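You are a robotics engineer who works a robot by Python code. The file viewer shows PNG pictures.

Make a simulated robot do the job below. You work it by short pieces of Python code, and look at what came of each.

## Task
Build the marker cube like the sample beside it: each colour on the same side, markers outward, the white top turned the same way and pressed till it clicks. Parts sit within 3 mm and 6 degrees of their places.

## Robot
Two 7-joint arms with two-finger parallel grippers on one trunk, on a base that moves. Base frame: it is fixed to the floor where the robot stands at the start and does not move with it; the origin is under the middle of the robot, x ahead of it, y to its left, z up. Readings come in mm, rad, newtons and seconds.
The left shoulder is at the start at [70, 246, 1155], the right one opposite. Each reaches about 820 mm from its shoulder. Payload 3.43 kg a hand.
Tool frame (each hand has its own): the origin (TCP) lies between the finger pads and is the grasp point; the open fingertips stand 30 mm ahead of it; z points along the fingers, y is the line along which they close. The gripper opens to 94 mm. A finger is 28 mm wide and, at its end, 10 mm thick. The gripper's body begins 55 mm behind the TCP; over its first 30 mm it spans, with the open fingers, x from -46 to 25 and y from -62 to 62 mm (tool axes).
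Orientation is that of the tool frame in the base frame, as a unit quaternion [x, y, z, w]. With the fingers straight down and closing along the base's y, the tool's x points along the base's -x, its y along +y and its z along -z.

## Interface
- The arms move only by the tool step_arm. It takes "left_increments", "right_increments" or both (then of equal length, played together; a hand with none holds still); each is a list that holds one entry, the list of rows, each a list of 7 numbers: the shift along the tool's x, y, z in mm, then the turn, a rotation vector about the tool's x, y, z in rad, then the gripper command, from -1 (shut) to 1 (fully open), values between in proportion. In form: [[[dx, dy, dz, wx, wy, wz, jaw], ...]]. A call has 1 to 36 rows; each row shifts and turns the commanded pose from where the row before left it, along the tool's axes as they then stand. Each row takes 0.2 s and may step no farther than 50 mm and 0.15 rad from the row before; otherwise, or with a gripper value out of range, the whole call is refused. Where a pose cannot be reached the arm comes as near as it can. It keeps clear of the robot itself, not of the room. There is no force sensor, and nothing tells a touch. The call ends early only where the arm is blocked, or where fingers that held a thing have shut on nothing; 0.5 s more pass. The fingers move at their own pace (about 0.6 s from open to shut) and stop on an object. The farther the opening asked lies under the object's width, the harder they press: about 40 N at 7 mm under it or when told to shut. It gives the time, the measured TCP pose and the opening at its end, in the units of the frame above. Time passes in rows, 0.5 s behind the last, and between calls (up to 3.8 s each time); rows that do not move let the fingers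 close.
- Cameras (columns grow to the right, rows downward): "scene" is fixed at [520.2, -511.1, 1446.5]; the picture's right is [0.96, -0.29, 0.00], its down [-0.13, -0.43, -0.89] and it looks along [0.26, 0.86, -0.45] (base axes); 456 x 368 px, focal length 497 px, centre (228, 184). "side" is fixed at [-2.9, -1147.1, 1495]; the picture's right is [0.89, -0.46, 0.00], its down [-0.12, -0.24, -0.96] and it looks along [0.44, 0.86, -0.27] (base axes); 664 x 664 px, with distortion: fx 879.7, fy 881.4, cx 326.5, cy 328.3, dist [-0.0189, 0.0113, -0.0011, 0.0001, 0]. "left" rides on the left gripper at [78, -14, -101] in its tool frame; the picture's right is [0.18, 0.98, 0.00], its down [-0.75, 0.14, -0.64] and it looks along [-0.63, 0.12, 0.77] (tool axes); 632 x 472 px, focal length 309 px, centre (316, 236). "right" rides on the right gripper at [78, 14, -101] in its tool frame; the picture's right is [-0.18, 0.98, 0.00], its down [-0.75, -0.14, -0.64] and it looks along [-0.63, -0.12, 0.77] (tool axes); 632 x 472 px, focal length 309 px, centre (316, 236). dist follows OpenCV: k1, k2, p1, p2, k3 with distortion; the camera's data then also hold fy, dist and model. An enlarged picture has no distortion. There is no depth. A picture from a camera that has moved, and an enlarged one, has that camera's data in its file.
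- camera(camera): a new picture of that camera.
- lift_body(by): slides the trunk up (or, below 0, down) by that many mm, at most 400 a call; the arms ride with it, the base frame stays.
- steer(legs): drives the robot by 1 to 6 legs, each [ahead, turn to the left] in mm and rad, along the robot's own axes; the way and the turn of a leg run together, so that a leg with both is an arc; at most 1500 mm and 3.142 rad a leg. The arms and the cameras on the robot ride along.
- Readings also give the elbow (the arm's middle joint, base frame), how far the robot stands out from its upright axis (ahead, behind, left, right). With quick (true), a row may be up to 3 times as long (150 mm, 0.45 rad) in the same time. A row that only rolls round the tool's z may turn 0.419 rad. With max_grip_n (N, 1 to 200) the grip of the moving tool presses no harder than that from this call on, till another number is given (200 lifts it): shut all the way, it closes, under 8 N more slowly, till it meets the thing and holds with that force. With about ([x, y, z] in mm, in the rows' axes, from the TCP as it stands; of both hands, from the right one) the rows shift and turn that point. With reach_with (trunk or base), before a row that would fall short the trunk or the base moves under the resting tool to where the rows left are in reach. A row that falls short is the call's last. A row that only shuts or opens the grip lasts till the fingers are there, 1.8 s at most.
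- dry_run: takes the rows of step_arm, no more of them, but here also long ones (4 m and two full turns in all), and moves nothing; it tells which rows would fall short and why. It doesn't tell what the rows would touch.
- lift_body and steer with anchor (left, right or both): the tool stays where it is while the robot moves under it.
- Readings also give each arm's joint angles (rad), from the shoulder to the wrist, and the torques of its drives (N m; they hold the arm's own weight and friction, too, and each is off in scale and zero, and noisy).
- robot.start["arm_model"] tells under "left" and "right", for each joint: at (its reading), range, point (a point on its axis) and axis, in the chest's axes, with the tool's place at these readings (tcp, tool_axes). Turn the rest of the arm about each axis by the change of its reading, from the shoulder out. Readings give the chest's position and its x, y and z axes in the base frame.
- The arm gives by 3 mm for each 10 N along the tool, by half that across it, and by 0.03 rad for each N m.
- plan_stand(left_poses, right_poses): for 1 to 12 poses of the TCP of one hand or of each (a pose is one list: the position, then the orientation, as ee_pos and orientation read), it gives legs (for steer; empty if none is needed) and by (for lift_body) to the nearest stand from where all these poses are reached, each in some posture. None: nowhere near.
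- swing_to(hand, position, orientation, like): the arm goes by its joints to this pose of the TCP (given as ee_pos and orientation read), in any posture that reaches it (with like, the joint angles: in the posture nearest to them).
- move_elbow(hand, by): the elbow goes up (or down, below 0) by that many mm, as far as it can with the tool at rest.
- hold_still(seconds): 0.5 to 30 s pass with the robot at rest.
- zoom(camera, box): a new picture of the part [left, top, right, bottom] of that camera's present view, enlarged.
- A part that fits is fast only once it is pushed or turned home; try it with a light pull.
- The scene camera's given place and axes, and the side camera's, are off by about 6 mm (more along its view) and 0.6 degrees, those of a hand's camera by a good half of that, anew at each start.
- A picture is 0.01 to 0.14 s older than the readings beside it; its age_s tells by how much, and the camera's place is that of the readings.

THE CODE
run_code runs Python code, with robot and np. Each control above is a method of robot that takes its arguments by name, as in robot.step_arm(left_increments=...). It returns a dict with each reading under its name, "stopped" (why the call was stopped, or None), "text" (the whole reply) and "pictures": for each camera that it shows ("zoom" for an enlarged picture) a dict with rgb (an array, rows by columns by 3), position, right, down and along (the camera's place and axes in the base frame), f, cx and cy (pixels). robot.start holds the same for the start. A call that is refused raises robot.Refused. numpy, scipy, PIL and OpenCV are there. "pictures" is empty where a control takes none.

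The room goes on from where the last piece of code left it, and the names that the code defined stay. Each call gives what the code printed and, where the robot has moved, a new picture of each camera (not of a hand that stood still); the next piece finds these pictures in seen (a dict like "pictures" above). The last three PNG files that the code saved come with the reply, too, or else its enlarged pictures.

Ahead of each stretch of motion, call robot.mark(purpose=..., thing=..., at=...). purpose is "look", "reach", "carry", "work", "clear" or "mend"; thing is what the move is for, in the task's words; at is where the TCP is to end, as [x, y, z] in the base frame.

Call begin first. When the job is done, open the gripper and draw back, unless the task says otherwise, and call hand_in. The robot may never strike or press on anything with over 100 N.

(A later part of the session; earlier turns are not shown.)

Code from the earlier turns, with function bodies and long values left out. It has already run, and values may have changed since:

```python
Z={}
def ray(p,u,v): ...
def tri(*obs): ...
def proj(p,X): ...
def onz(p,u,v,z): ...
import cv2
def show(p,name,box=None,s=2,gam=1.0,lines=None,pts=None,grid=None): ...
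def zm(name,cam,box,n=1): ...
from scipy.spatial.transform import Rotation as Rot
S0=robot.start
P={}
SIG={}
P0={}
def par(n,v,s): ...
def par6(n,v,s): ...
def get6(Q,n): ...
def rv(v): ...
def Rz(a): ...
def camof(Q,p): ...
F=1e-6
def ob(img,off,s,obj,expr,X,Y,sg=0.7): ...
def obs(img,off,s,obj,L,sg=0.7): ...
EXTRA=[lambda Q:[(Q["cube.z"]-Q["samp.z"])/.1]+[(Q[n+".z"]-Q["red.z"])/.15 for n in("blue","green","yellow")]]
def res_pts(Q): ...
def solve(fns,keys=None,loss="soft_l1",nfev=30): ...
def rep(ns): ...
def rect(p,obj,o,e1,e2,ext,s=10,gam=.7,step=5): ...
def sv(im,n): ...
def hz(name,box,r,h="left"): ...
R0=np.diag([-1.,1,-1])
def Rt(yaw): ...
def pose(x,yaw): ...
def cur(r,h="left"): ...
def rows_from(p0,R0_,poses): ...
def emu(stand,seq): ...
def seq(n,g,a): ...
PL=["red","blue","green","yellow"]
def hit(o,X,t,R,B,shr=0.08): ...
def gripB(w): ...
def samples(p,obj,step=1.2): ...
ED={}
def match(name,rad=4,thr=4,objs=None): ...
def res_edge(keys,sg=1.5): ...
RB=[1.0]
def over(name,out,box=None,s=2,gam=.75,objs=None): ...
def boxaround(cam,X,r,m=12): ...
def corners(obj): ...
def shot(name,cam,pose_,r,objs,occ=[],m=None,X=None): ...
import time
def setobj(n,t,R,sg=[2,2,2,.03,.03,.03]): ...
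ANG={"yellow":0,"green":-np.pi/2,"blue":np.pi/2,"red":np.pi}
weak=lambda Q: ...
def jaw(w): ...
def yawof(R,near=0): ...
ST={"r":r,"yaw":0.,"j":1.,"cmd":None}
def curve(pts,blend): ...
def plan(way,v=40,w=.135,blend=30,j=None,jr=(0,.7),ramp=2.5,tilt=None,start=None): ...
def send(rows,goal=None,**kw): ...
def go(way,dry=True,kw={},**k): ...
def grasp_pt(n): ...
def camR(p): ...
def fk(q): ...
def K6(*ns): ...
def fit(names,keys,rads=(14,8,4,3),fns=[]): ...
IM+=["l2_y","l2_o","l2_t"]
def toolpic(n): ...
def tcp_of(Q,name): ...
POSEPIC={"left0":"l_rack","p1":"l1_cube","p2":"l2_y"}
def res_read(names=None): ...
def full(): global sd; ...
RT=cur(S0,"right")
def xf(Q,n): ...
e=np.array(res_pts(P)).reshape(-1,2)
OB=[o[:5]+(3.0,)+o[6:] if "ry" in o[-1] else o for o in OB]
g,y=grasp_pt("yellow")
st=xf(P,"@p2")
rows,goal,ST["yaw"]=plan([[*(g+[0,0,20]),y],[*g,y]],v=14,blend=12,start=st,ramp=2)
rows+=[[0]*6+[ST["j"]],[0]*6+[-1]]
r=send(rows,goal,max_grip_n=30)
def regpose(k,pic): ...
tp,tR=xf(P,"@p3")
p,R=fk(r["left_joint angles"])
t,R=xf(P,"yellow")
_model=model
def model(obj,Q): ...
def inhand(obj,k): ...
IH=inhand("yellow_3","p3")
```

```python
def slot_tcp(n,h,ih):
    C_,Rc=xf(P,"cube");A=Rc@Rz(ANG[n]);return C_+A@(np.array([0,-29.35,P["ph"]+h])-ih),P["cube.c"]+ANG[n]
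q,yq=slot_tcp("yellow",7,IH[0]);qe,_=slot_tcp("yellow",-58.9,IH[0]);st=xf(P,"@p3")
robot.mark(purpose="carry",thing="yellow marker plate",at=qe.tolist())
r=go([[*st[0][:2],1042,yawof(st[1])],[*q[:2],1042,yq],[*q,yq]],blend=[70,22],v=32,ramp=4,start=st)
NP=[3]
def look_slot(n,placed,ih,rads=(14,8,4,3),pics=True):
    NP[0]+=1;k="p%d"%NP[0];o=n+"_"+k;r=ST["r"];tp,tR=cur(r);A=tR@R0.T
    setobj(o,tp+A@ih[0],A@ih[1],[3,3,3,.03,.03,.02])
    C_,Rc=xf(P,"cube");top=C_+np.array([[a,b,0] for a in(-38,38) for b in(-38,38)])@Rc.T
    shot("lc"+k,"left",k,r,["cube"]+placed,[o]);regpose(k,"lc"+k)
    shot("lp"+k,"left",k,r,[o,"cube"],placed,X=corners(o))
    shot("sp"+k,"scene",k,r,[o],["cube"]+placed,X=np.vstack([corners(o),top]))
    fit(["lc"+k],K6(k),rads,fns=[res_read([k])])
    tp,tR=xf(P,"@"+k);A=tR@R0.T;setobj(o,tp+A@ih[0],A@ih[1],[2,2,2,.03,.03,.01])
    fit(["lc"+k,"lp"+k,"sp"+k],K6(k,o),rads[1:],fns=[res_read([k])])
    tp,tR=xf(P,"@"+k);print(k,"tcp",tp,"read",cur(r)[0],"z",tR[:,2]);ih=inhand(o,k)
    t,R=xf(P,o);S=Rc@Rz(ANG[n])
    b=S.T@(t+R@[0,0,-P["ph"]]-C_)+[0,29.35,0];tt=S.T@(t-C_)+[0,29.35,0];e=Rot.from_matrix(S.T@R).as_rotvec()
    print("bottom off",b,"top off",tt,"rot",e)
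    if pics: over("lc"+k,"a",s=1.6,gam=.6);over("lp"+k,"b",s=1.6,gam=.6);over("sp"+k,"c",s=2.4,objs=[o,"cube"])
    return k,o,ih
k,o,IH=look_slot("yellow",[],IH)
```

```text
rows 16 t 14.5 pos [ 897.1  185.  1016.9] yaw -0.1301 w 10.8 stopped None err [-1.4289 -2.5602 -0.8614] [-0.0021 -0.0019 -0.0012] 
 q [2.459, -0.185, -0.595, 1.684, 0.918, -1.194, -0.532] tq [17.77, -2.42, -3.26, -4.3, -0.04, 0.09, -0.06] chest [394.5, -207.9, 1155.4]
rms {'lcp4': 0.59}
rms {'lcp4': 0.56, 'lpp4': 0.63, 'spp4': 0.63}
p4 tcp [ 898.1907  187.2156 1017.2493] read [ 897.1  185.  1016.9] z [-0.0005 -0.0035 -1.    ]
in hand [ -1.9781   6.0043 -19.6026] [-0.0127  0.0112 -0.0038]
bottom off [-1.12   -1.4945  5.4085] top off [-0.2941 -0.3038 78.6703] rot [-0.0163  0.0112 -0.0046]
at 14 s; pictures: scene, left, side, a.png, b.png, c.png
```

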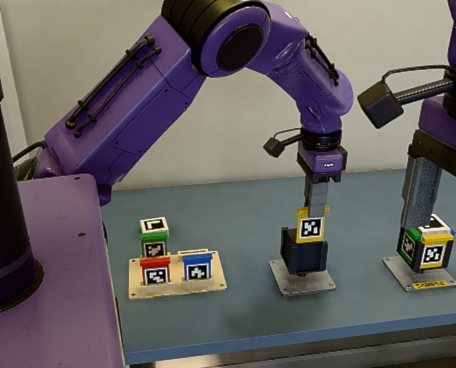

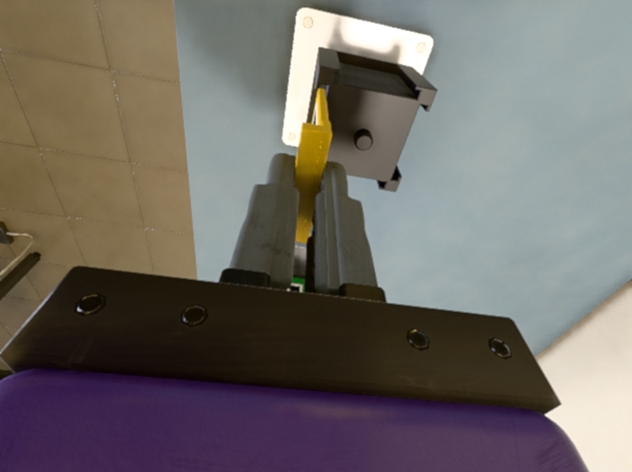

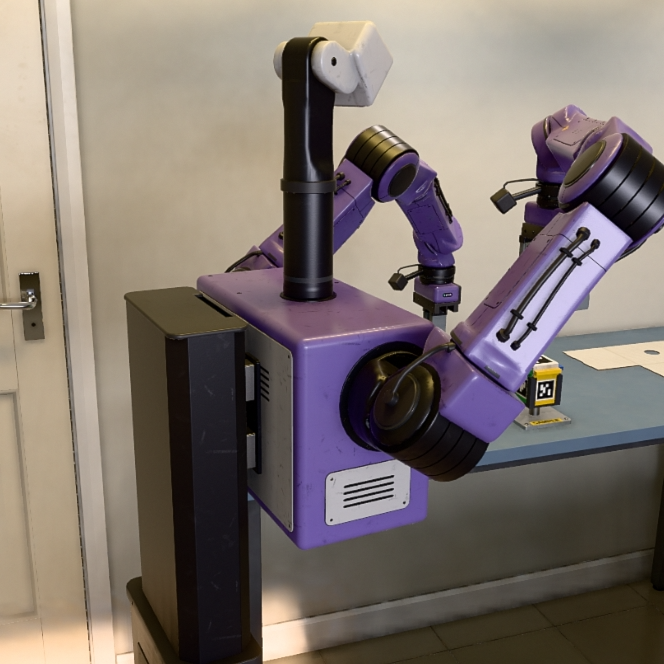

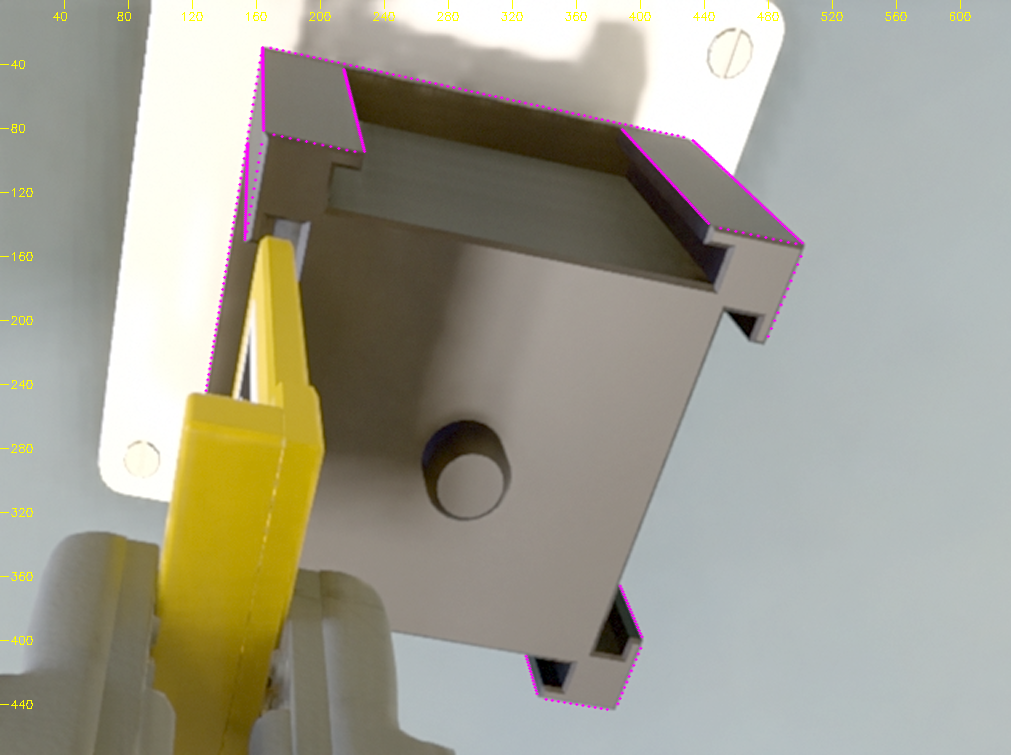

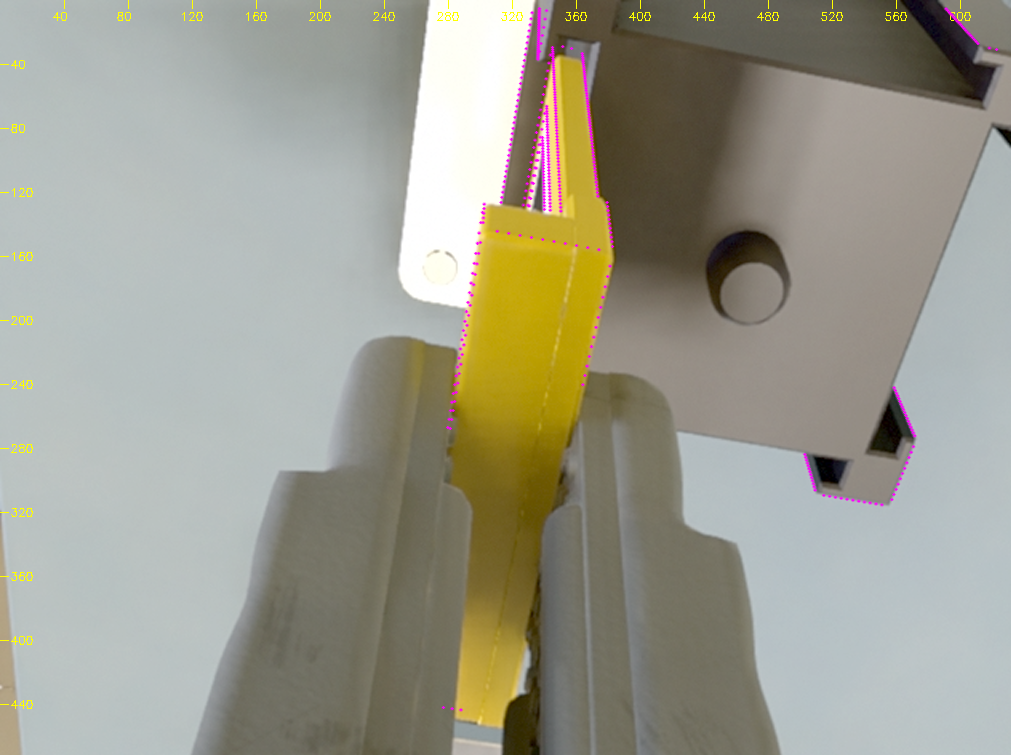

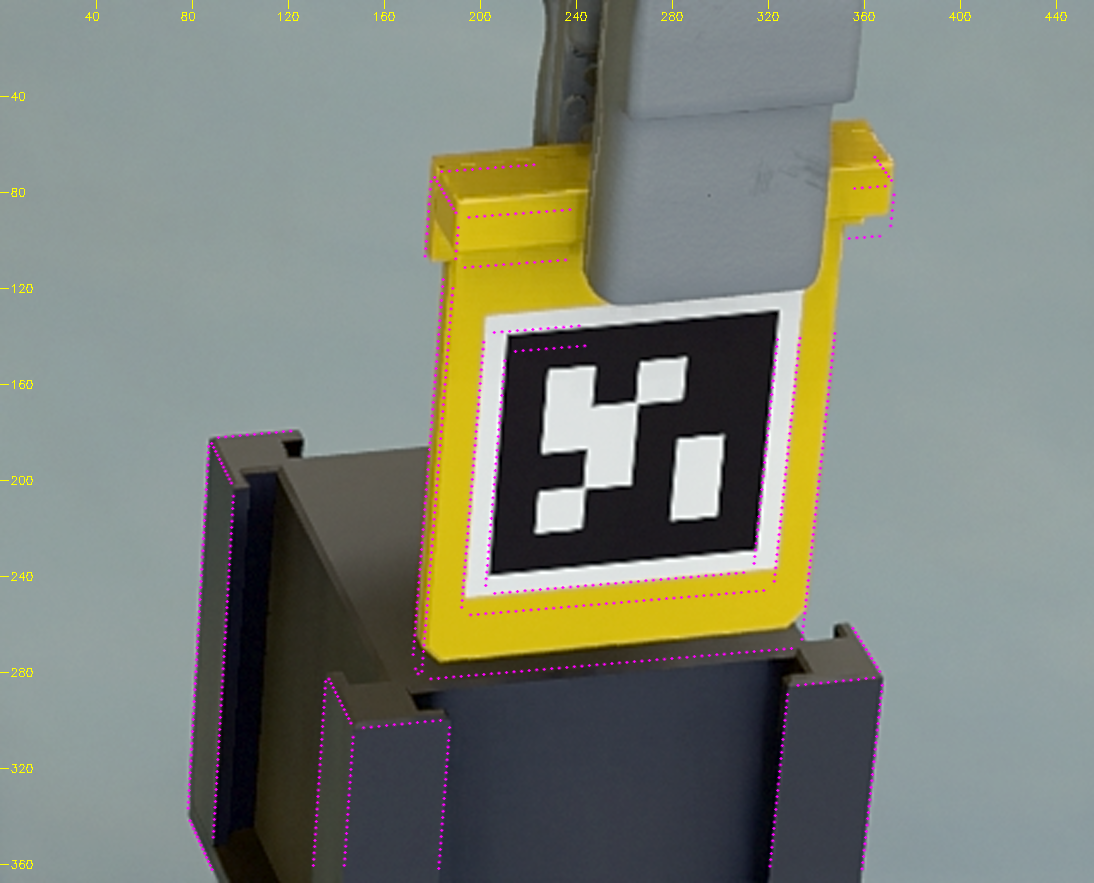

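```python
from scipy.ndimage import gaussian_filter1d as gf
par("pc",2.5,1)
def model(obj,Q):
    if obj.startswith("hold"): return np.array([([-34,-10,-80],[34,6,-55])],float),np.zeros((0,2,3))
    B,E=_model(obj,Q)
    if obj.split("_")[0] in PL:
        pc=Q["pc"]
        for i in(7,8,12,13): E[i,1,2]+=pc
        for i in(9,14): E[i,:,2]+=pc
        for i in(15,16): E[i,0,0]+=pc;E[i,1,0]-=pc
    return B,E
def match(name,rad=4,thr=4,objs=None):
    p=Z[name];im=p["rgb"].astype(np.float32)
    for obj in objs or p["objs"]:
        I,T,uv,n=samples(p,obj)
        if len(I)==0: ED.pop((name,obj),None);continue
        s=np.arange(-rad-1.5,rad+1.51,.25);tg=np.stack([n[:,1],-n[:,0]],1);pr=0
        for k in(-1.5,0,1.5):
            q=(uv[:,None]+s[None,:,None]*n[:,None]+k*tg[:,None]-.5).astype(np.float32)
            pr=pr+cv2.remap(im,q[...,0],q[...,1],cv2.INTER_CUBIC,borderMode=cv2.BORDER_REPLICATE)/3
        G=np.linalg.norm(gf(pr,3,axis=1,order=1,mode="nearest"),axis=2)*4
        kind=obj.split("_")[0]
        if kind in PL or kind=="top":
            t,R=xf(P,obj);cen=proj(camof(P,p),t+R@([0,-P["pt"],-P["mz"]-P["mk"]] if kind in PL else [0,0,0]))[0]
            Gm=gf(pr.min(2),3,axis=1,order=1,mode="nearest")*4*np.sign(((uv-cen)*n).sum(1))[:,None]
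            a=(I>=17)&(I<=20) if kind in PL else (I>=4)&(I<=7);G[a]=np.maximum(Gm[a],0)
            if kind in PL: a=I>=21;G[a]=np.maximum(-Gm[a],0)
        pk=(G[:,1:-1]>=G[:,:-2])&(G[:,1:-1]>=G[:,2:])&(np.abs(s[1:-1])<=rad)
        sc=pk*G[:,1:-1]*np.exp(-.5*(s[1:-1]/(rad*.7))**2);j=sc.argmax(1)+1;a=np.arange(len(j))
        g0,g1,g2=G[a,j-1],G[a,j],G[a,j+1];off=s[j]+np.clip(.25*.5*(g0-g2)/np.minimum(g0-2*g1+g2,-1e-6),-.25,.25)
        ok=(sc.max(1)>0)&(g1>thr)
        ED[name,obj]=(I[ok],T[ok],(uv+off[:,None]*n)[ok],n[ok])
def fit(names,keys,rads=(14,8,4,3),fns=[]):
    for rad in rads:
        RB[0]=max(1,rad/3)
        for n in names: match(n,rad)
        s,sd=solve([res_edge([k for k in ED if k[0] in names])]+fns,keys,loss="linear",nfev=10)
    RB[0]=1.;print("rms",{n:round(float(np.sqrt(np.mean(res_edge([k for k in ED if k[0]==n],1)(P)**2))),2) for n in names});return sd
P[o+".z"]+=2.5
fit(["spp4"],K6(o),(8,4))
fit(["lcp4","lpp4","spp4"],K6(k,o),(10,6,4,3),fns=[res_read([k])])
IM+=["l3_b","l3_t","l3_g","l3_y","s3","lcp4","lpp4","spp4"]
t0=time.time();full()
for n in IM: match(n,4 if Z[n]["cam"]=="left" else 3)
full();print(time.time()-t0)
rep(["scene","left","p2","p3","p4","cube","top"]+PL)
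print({k:round(float(v),2) for k,v in P.items() if "." not in k})
print({n:round(float(np.sqrt(np.mean(res_edge([k for k in ED if k[0]==n],1)(P)**2))),2) for n in IM})
def report(n,k,o):
    C_,Rc=xf(P,"cube");tp,tR=xf(P,"@"+k);print(k,"tcp",tp,"read",Z[POSEPIC[k]]["tp"],"z",tR[:,2]);ih=inhand(o,k)
    t,R=xf(P,o);S=Rc@Rz(ANG[n])
    b=S.T@(t+R@[0,0,-P["ph"]]-C_)+[0,29.35,0];tt=S.T@(t-C_)+[0,29.35,0];e=Rot.from_matrix(S.T@R).as_rotvec()
    print("bottom off",b,"top off",tt,"rot",e);return ih
inhand("yellow_3","p3");IH=report("yellow",k,o)
over("lp"+k,"b",[240,0,640,300],s=3,gam=.6);over("sp"+k,"c",s=2.4,objs=[o,"cube"]);
```

```text
rms {'spp4': 0.47}
rms {'lcp4': 0.53, 'lpp4': 0.52, 'spp4': 0.47}
34.6862268447876
scene [ 1.1118  1.2937 -3.5628 -0.0067  0.0032  0.0023] +- [0.707  0.7008 0.9723 0.0006 0.0008 0.0005]
left [ 5.3529  1.7777  4.0205  0.0027 -0.0046  0.0004] +- [0.0933 0.3039 0.4971 0.0008 0.0009 0.0008]
p2 [ 1.0398 -0.6084  0.0807 -0.0005 -0.0006 -0.0001] +- [0.2443 0.2589 0.2622 0.0008 0.001  0.0007]
p3 [-1.4541 -0.7378  0.6402 -0.0035 -0.0011 -0.0002] +- [0.2449 0.2575 0.2709 0.0008 0.0011 0.0007]
p4 [ 0.2262  1.0258 -0.7193  0.0027  0.0027 -0.0004] +- [0.3103 0.3082 0.2704 0.0009 0.0009 0.0008]
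cube [900.9542 221.7498 918.7401   0.       0.      -0.1302] +- [0.3953 0.3195 0.5554 0.     0.     0.001 ]
top [643.4902 473.2179 841.992    0.       0.      -0.0238] +- [0.4049 0.3476 0.5904 0.     0.     0.0013]
red [613.7301 263.1988 897.0923   0.0468   0.0008  -0.1277] +- [0.3194 0.2885 0.5513 0.0025 0.0013 0.002 ]
blue [693.0872 252.78   897.104    0.0414   0.001   -0.1389] +- [0.3131 0.2824 0.5485 0.002  0.0011 0.0015]
green [625.4262 352.7086 896.9052   0.0488   0.      -0.1298] +- [0.343  0.2778 0.5536 0.0019 0.0011 0.0017]
yellow [704.7791 342.2309 896.9604   0.0478  -0.0009  -0.1316] +- [0.3382 0.2758 0.5544 0.0015 0.0011 0.0014]
{'W': 36.01, 'H': 63.29, 'lipe': 22.99, 'pegh': 9.28, 'sa': 86.09, 'sb': 56.02, 'cw': 28.4, 'cd': 11.9, 'ch': 7.2, 'pt': 4.09, 'pw': 25.77, 'mk': 18.09, 'mz': 24.64, 'tw': 28.89, 'th': 21.88, 'tm': 21.53, 'bs': 46.03, 'bz': 90.18, 'core': 29.0, 'sw': 26.2, 'so': 33.8, 'Hs': 59.32, 'ph': 73.2, 'sh': 13.94, 'rx': 24.3, 'ry': 46.88, 'rz0': -55.88, 'rz1': -74.83, 's1': 21.65, 's2': 39.47, 'sz': -64.56, 'fx': 13.68, 'fo': 0.85, 'fz': 29.74, 'fy0': 0.07, 'fy2': -0.03, 'pc': 1.77}
{'s_cube6': 0.26, 'd_cube': 0.21, 'd_rack6': 0.45, 'r_rack6': 0.46, 's_rackA': 0.4, 'l_rack': 0.49, 'l1_cube': 0.73, 'd_samp': 0.45, 's_samp6': 0.46, 'l1_samp': 0.48, 'l2_y': 0.8, 'l2_o': 0.64, 'l2_t': 0.79, 'l3_b': 0.61, 'l3_t': 0.71, 'l3_g': 0.35, 'l3_y': 0.48, 's3': 0.5, 'lcp4': 0.66, 'lpp4': 0.56, 'spp4': 0.46}
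in hand [ -2.0413   5.834  -18.419 ] [-0.008   0.0013 -0.0064]
p4 tcp [ 898.268   186.3935 1017.1718] read [ 897.1  185.  1016.9] z [-0.0013 -0.0034 -1.    ]
in hand [ -2.6162   5.854  -17.0064] [-0.0078  0.     -0.0015]
bottom off [-0.7739 -1.0931  8.2141] top off [-0.7104 -0.2639 81.4072] rot [-0.0113  0.0009 -0.0005]
at 14 s; pictures: b.png, c.png
```

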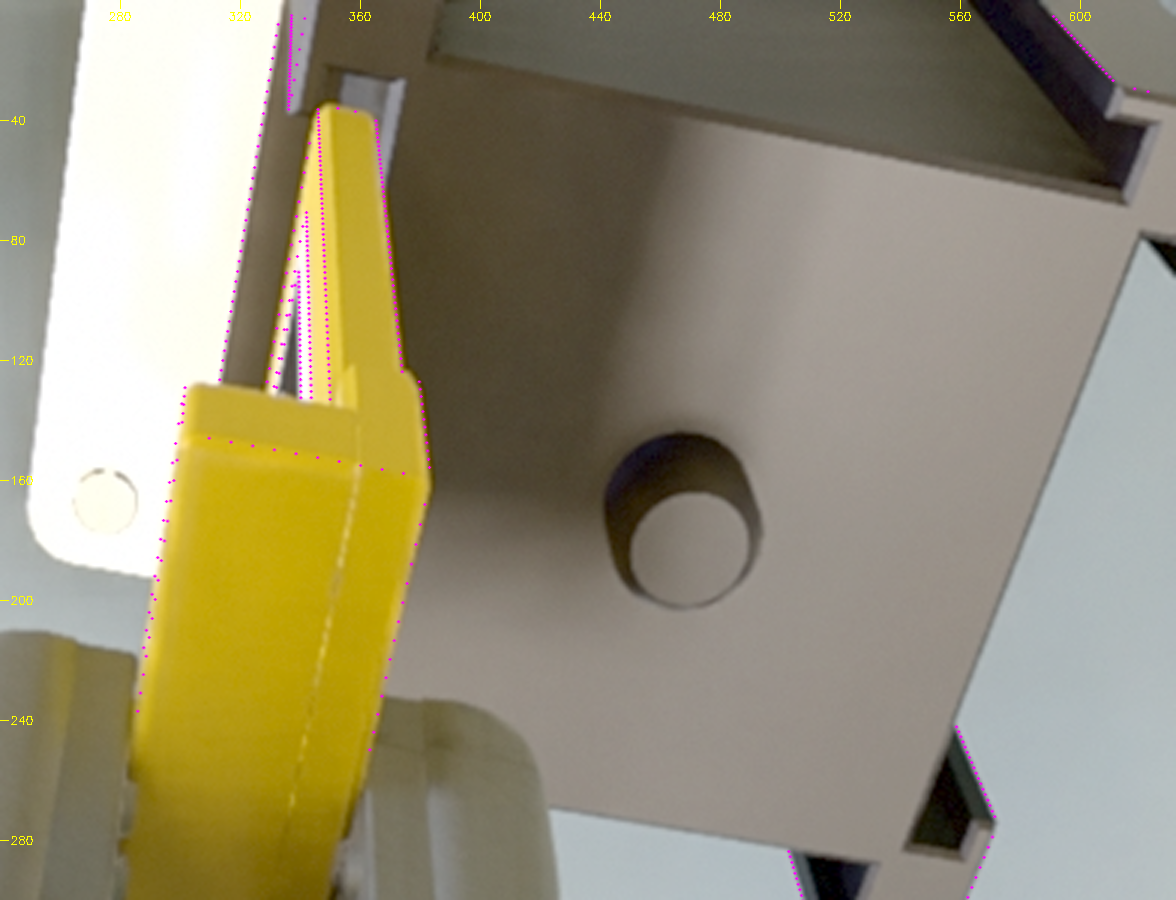

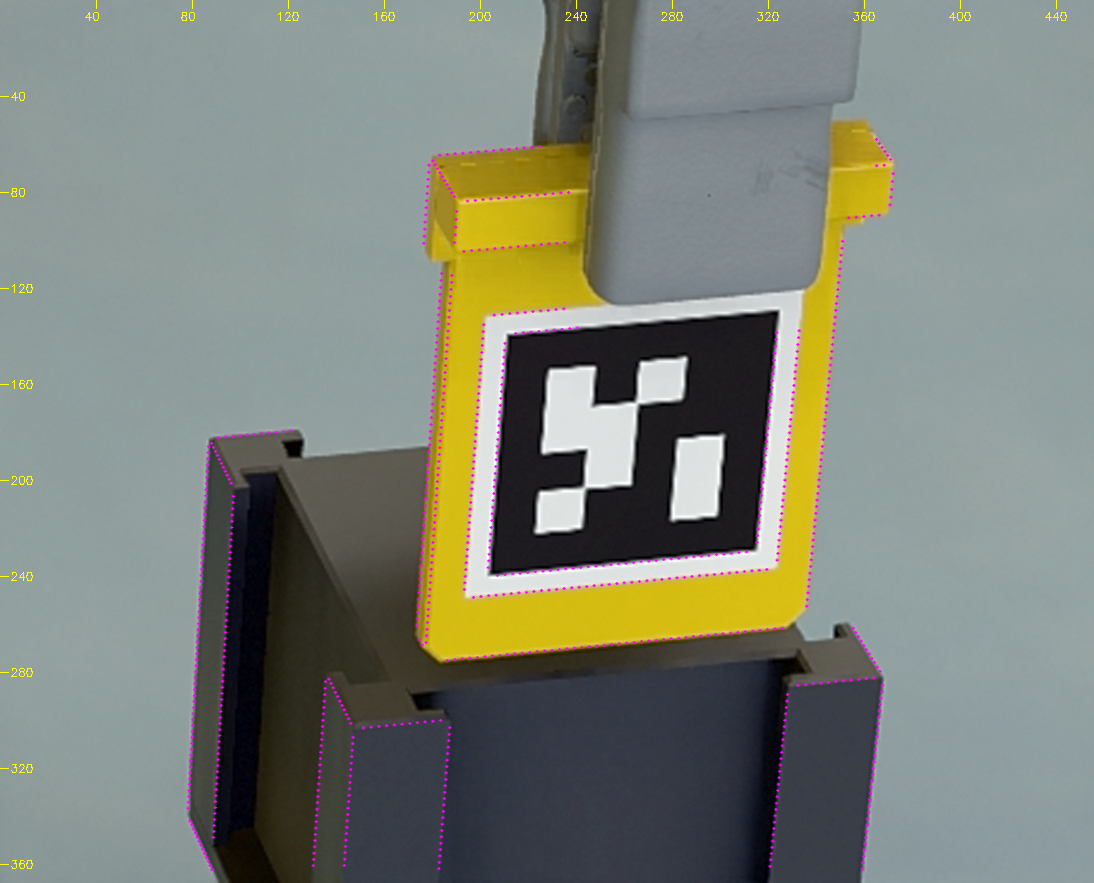

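```python
def look_slot(n,placed,ih,rads=(14,8,4,3),pics=True):
    NP[0]+=1;k="p%d"%NP[0];o=n+"_"+k;r=ST["r"];tp,tR=cur(r);A=tR@R0.T
    setobj(o,tp+A@ih[0],A@ih[1],[3,3,3,.03,.03,.02])
    C_,Rc=xf(P,"cube");top=C_+np.array([[a,b,0] for a in(-38,38) for b in(-38,38)])@Rc.T
    shot("lc"+k,"left",k,r,["cube"]+placed,[o]);regpose(k,"lc"+k)
    shot("lp"+k,"left",k,r,[o,"cube"],placed,X=corners(o))
    shot("sp"+k,"scene",k,r,[o],["cube"]+placed,X=np.vstack([corners(o),top]))
    fit(["lc"+k],K6(k),(20,)+rads,fns=[res_read([k])])
    tp,tR=xf(P,"@"+k);A=tR@R0.T;setobj(o,tp+A@ih[0],A@ih[1],[2,2,2,.01,.01,.005])
    fit(["lp"+k,"sp"+k],K6(o)[:3],(12,8))
    fit(["lc"+k,"lp"+k,"sp"+k],K6(k,o),rads[1:],fns=[res_read([k])])
    ih=report(n,k,o)
    if pics: over("lc"+k,"a",s=1.6,gam=.6);over("lp"+k,"b",s=1.6,gam=.6);over("sp"+k,"c",s=2.2,objs=[o,"cube"])
    return k,o,ih
def slot_rows(n,k,o,hs,rotgain=.8,lat=1.):
    # move so that the plate's foot goes over the slot centre, at heights hs; the correction is made in the first two rows
    C_,Rc=xf(P,"cube");S=Rc@Rz(ANG[n]);tp,tR=xf(P,"@"+k);t,R=xf(P,o);b=t+R@[0,0,-P["ph"]]
    e=Rot.from_matrix(S@R.T).as_rotvec()*rotgain;out=[]
    for i,h in enumerate(hs):
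        f=min(1,(i+1)/2);tgt=C_+S@[0,-29.35,h];bb=b+(tgt-b)*[f*lat,f*lat,1];E=rv(e*f)
        out.append((bb+E@(tp-b),E@tR,ST["j"]))
    return rows_from(tp,tR,out),out[-1]
rows,goal=slot_rows("yellow",k,o,[6,3.5,1.5])
r=send(rows,goal)
k,o,IH=look_slot("yellow",[],IH)
```

```text
rows 3 t 15.4 pos [ 899.1  184.9 1010. ] yaw -0.1281 w 10.8 stopped None err [ 0.0886 -1.6752 -0.4109] [ 0.0082 -0.0043  0.0007] 
 q [2.443, -0.194, -0.592, 1.688, 0.916, -1.164, -0.539] tq [17.8, -1.67, -2.98, -4.72, -0.01, 0.1, 0.03] chest [394.3, -208.0, 1155.4]
rms {'lcp5': 0.52}
rms {'lpp5': 0.92, 'spp5': 0.58}
rms {'lcp5': 0.52, 'lpp5': 0.47, 'spp5': 0.45}
p5 tcp [ 899.9015  185.5993 1010.2782] read [ 899.1  184.9 1010. ] z [ 0.0029  0.0121 -0.9999]
in hand [ -2.4659   5.9321 -17.8061] [-0.0084  0.0012 -0.0003]
bottom off [ 1.2156 -0.189   0.6061] top off [ 1.2026 -0.4812 73.8033] rot [ 0.004  -0.0002  0.0004]
at 15 s; pictures: scene, left, side, a.png, b.png, c.png
```

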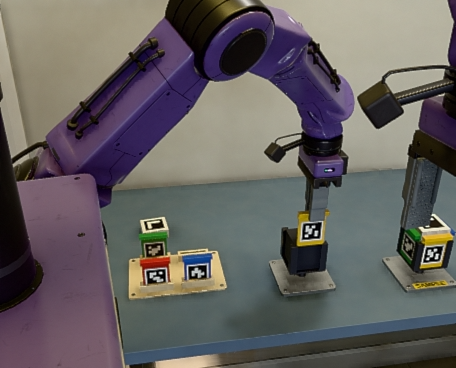

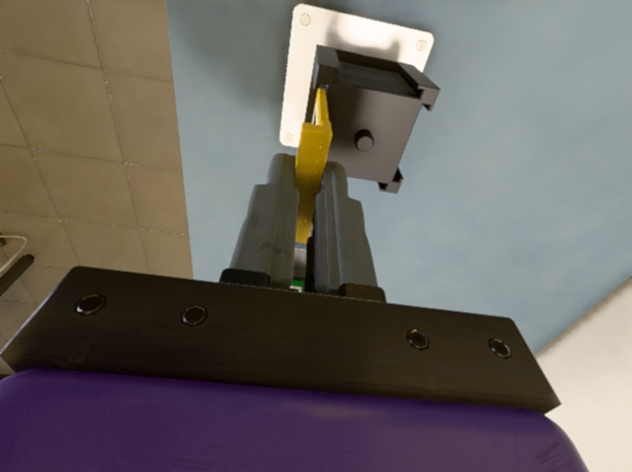

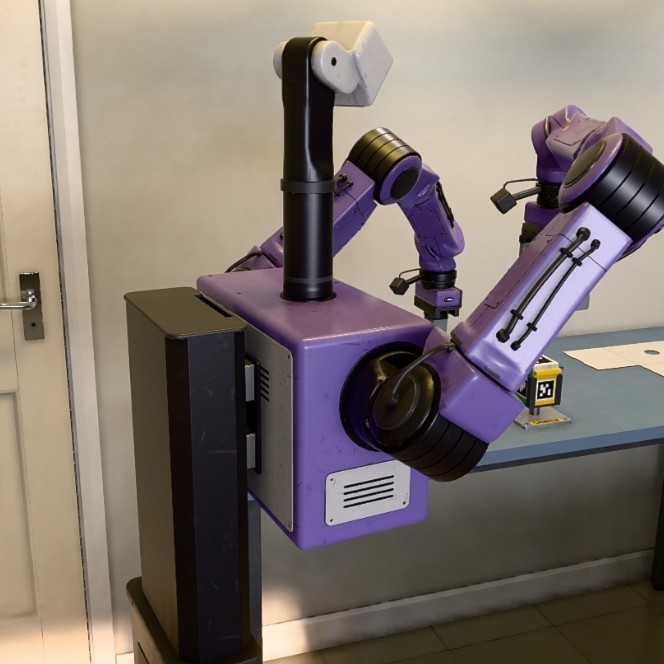

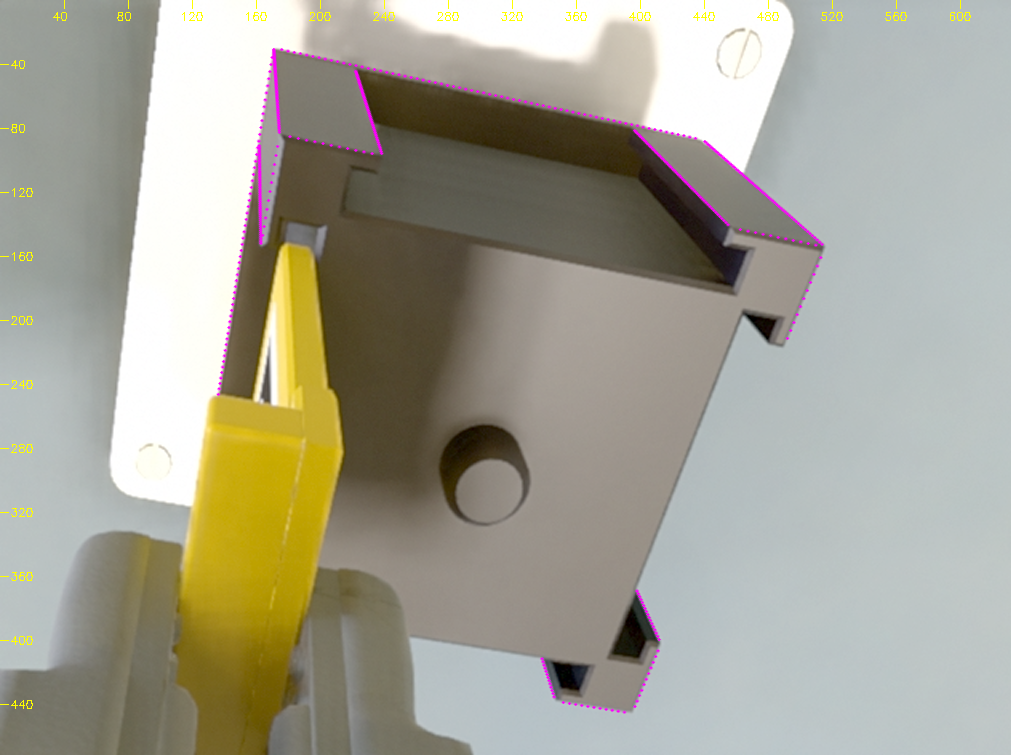

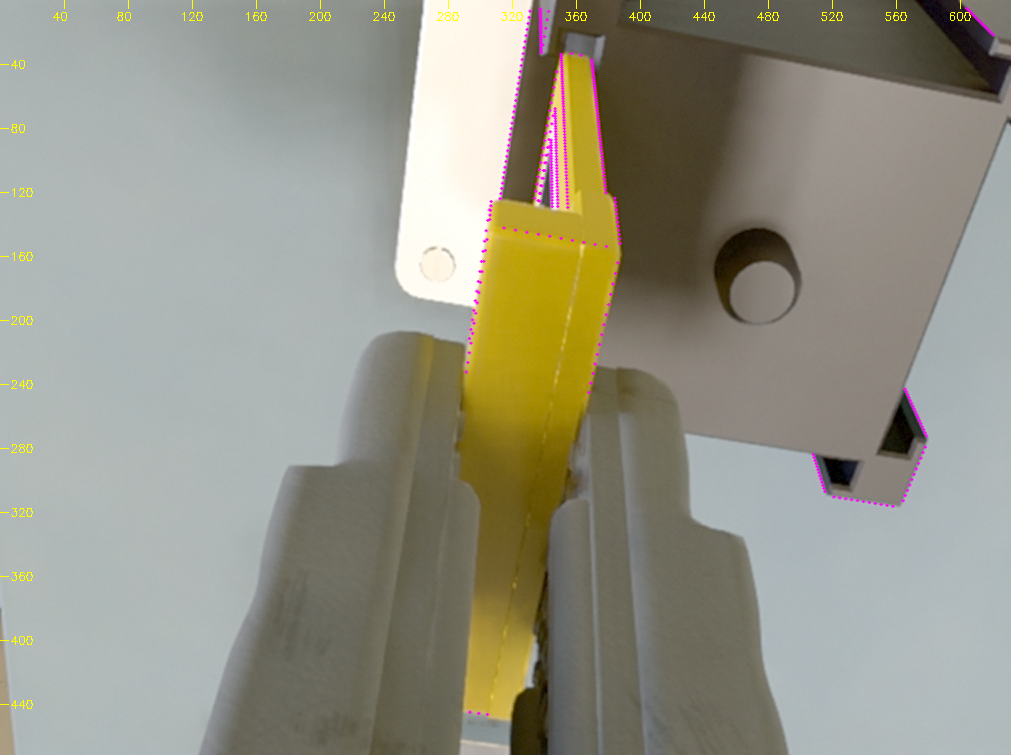

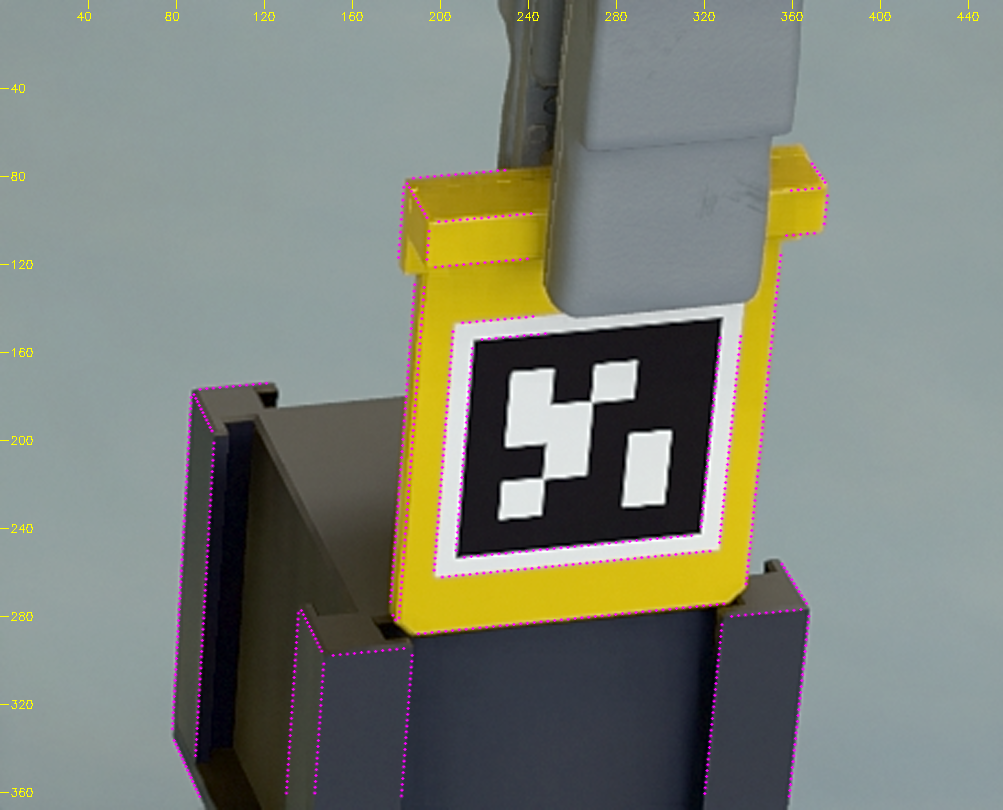

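```python
rows,goal=slot_rows("yellow",k,o,[-.5,-2.5,-6,-10])
r=send(rows,goal)
k,o,IH=look_slot("yellow",[],IH)
```

```text
rows 4 t 16.5 pos [ 896.4  185.5 1001.5] yaw -0.1280 w 10.8 stopped None err [-2.3694 -0.7302  1.8082] [ 0.0024 -0.0084  0.0017] 
 q [2.435, -0.185, -0.585, 1.705, 0.915, -1.127, -0.565] tq [17.67, -1.38, -3.78, -4.44, -0.3, -0.15, 0.04] chest [394.6, -208.1, 1155.4]
rms {'lcp6': 0.52}
rms {'lpp6': 0.95, 'spp6': 0.58}
rms {'lcp6': 0.52, 'lpp6': 0.46, 'spp6': 0.45}
p6 tcp [ 897.635   186.4505 1000.0482] read [ 896.4  185.5 1001.5] z [ 0.0073  0.0096 -0.9999]
in hand [ -2.2963   5.9362 -17.9994] [-0.0085 -0.0015 -0.0018]
bottom off [-0.3511  0.1894 -9.837 ] top off [-0.8989  0.0431 63.3586] rot [ 0.002  -0.0075 -0.0015]
at 17 s; pictures: scene, left, side, a.png, b.png, c.png
```

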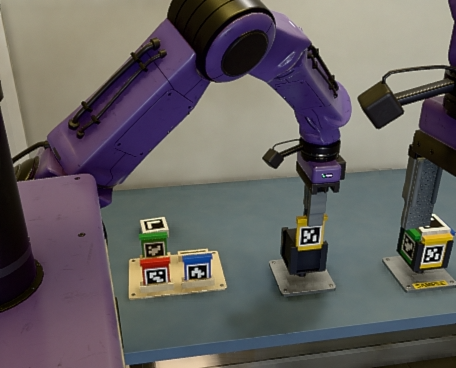

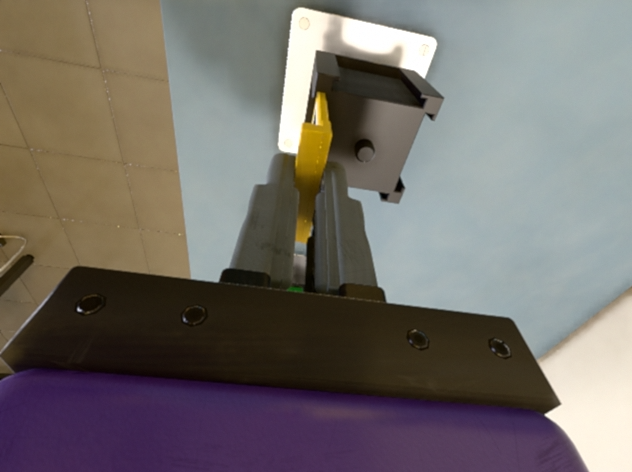

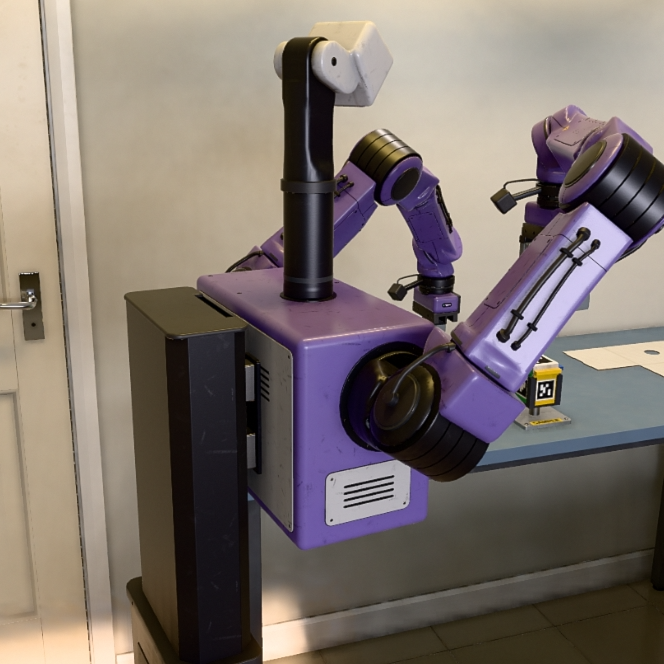

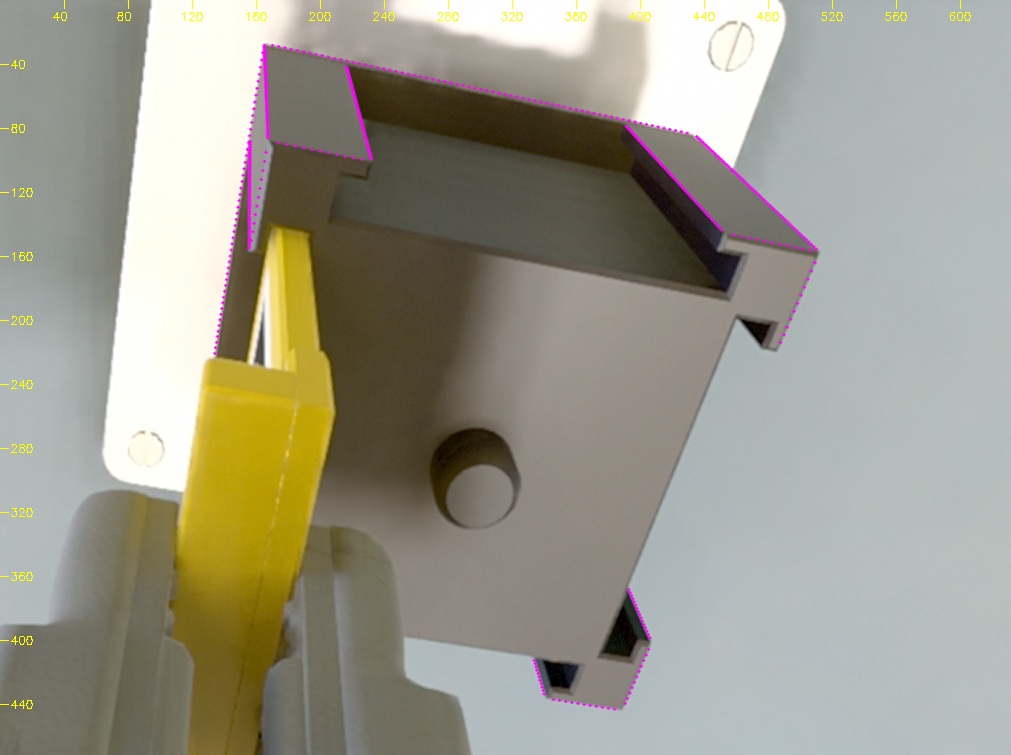

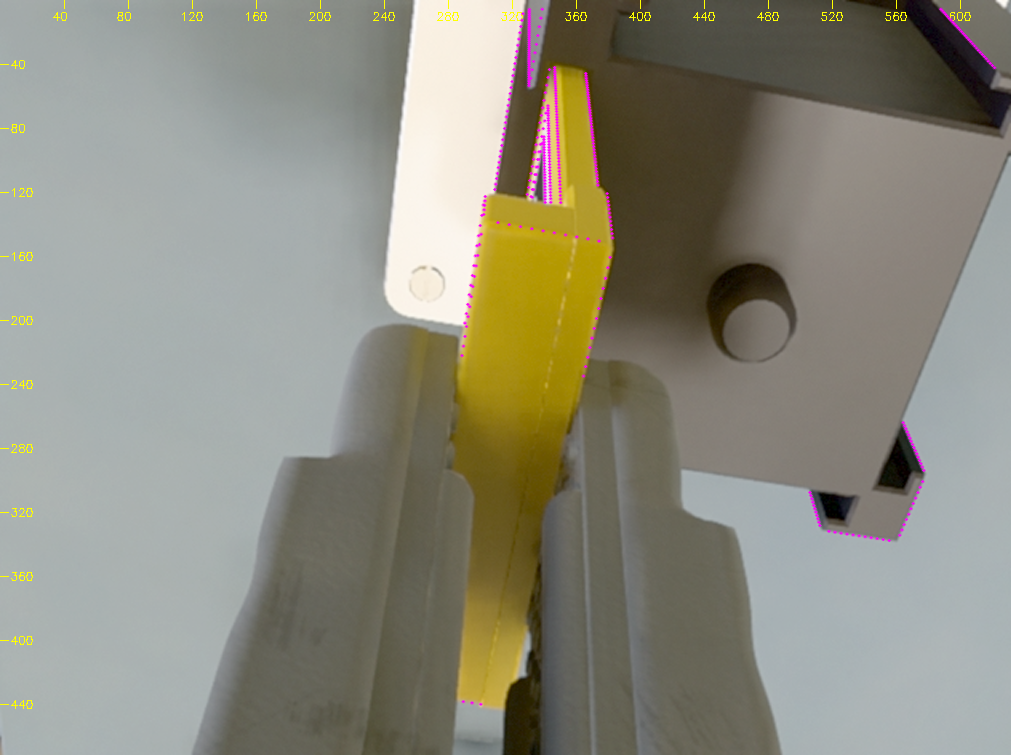

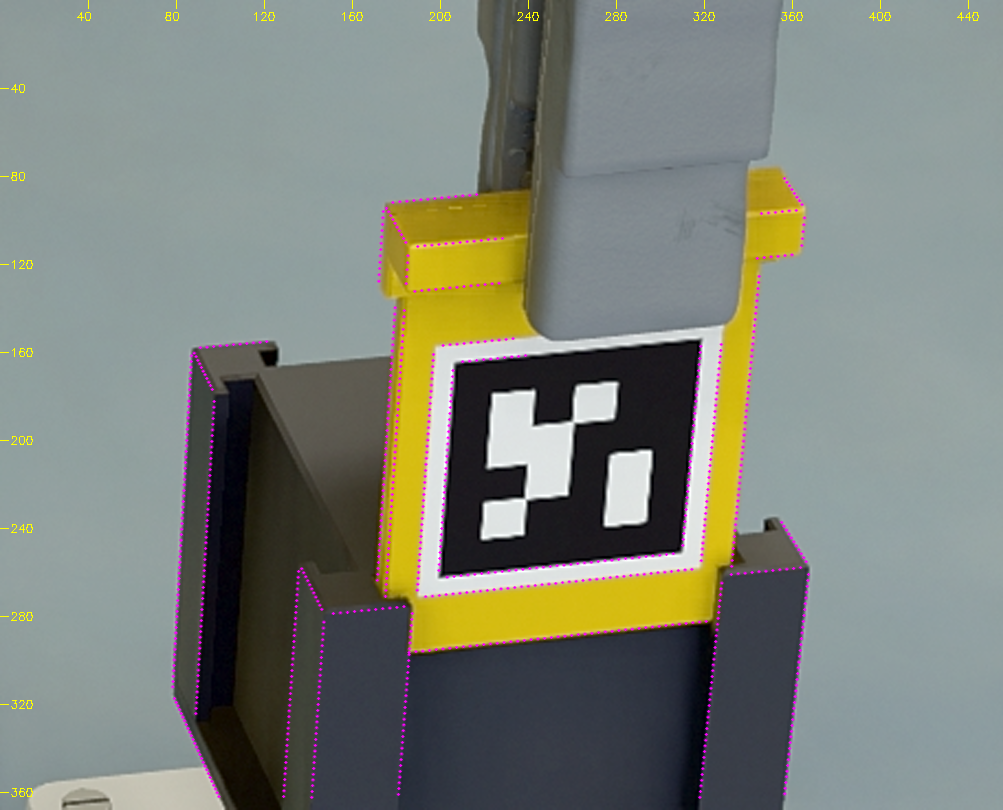

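```python
rows,goal=slot_rows("yellow",k,o,[-14,-21,-30,-39,-47,-53,-57.5,-60],rotgain=.5,lat=.7)
r=send(rows,goal)
k,o,IH=look_slot("yellow",[],IH)
```

```text
rows 8 t 18.5 pos [898.2 186.7 951.4] yaw -0.1281 w 10.8 stopped None err [-0.0164  0.3657  1.5154] [0.0007 0.0008 0.0011] 
 q [2.339, -0.147, -0.55, 1.695, 0.908, -1.014, -0.614] tq [16.84, -1.44, -2.99, -3.64, -0.08, 0.14, -0.08] chest [393.8, -209.3, 1155.9]
rms {'lcp7': 0.48}
rms {'lpp7': 0.72, 'spp7': 0.38}
rms {'lcp7': 0.45, 'lpp7': 0.5, 'spp7': 0.3}
p7 tcp [898.8219 186.5235 951.1344] read [898.2 186.7 951.4] z [-0.0001  0.0093 -1.    ]
in hand [ -2.2608   5.9504 -18.0783] [-0.0133 -0.0013 -0.0017]
bottom off [  0.1721  -0.035  -58.8226] top off [ 0.1716  0.261  14.3746] rot [-0.004  -0.     -0.0013]
at 19 s; pictures: scene, left, side, a.png, b.png, c.png
```

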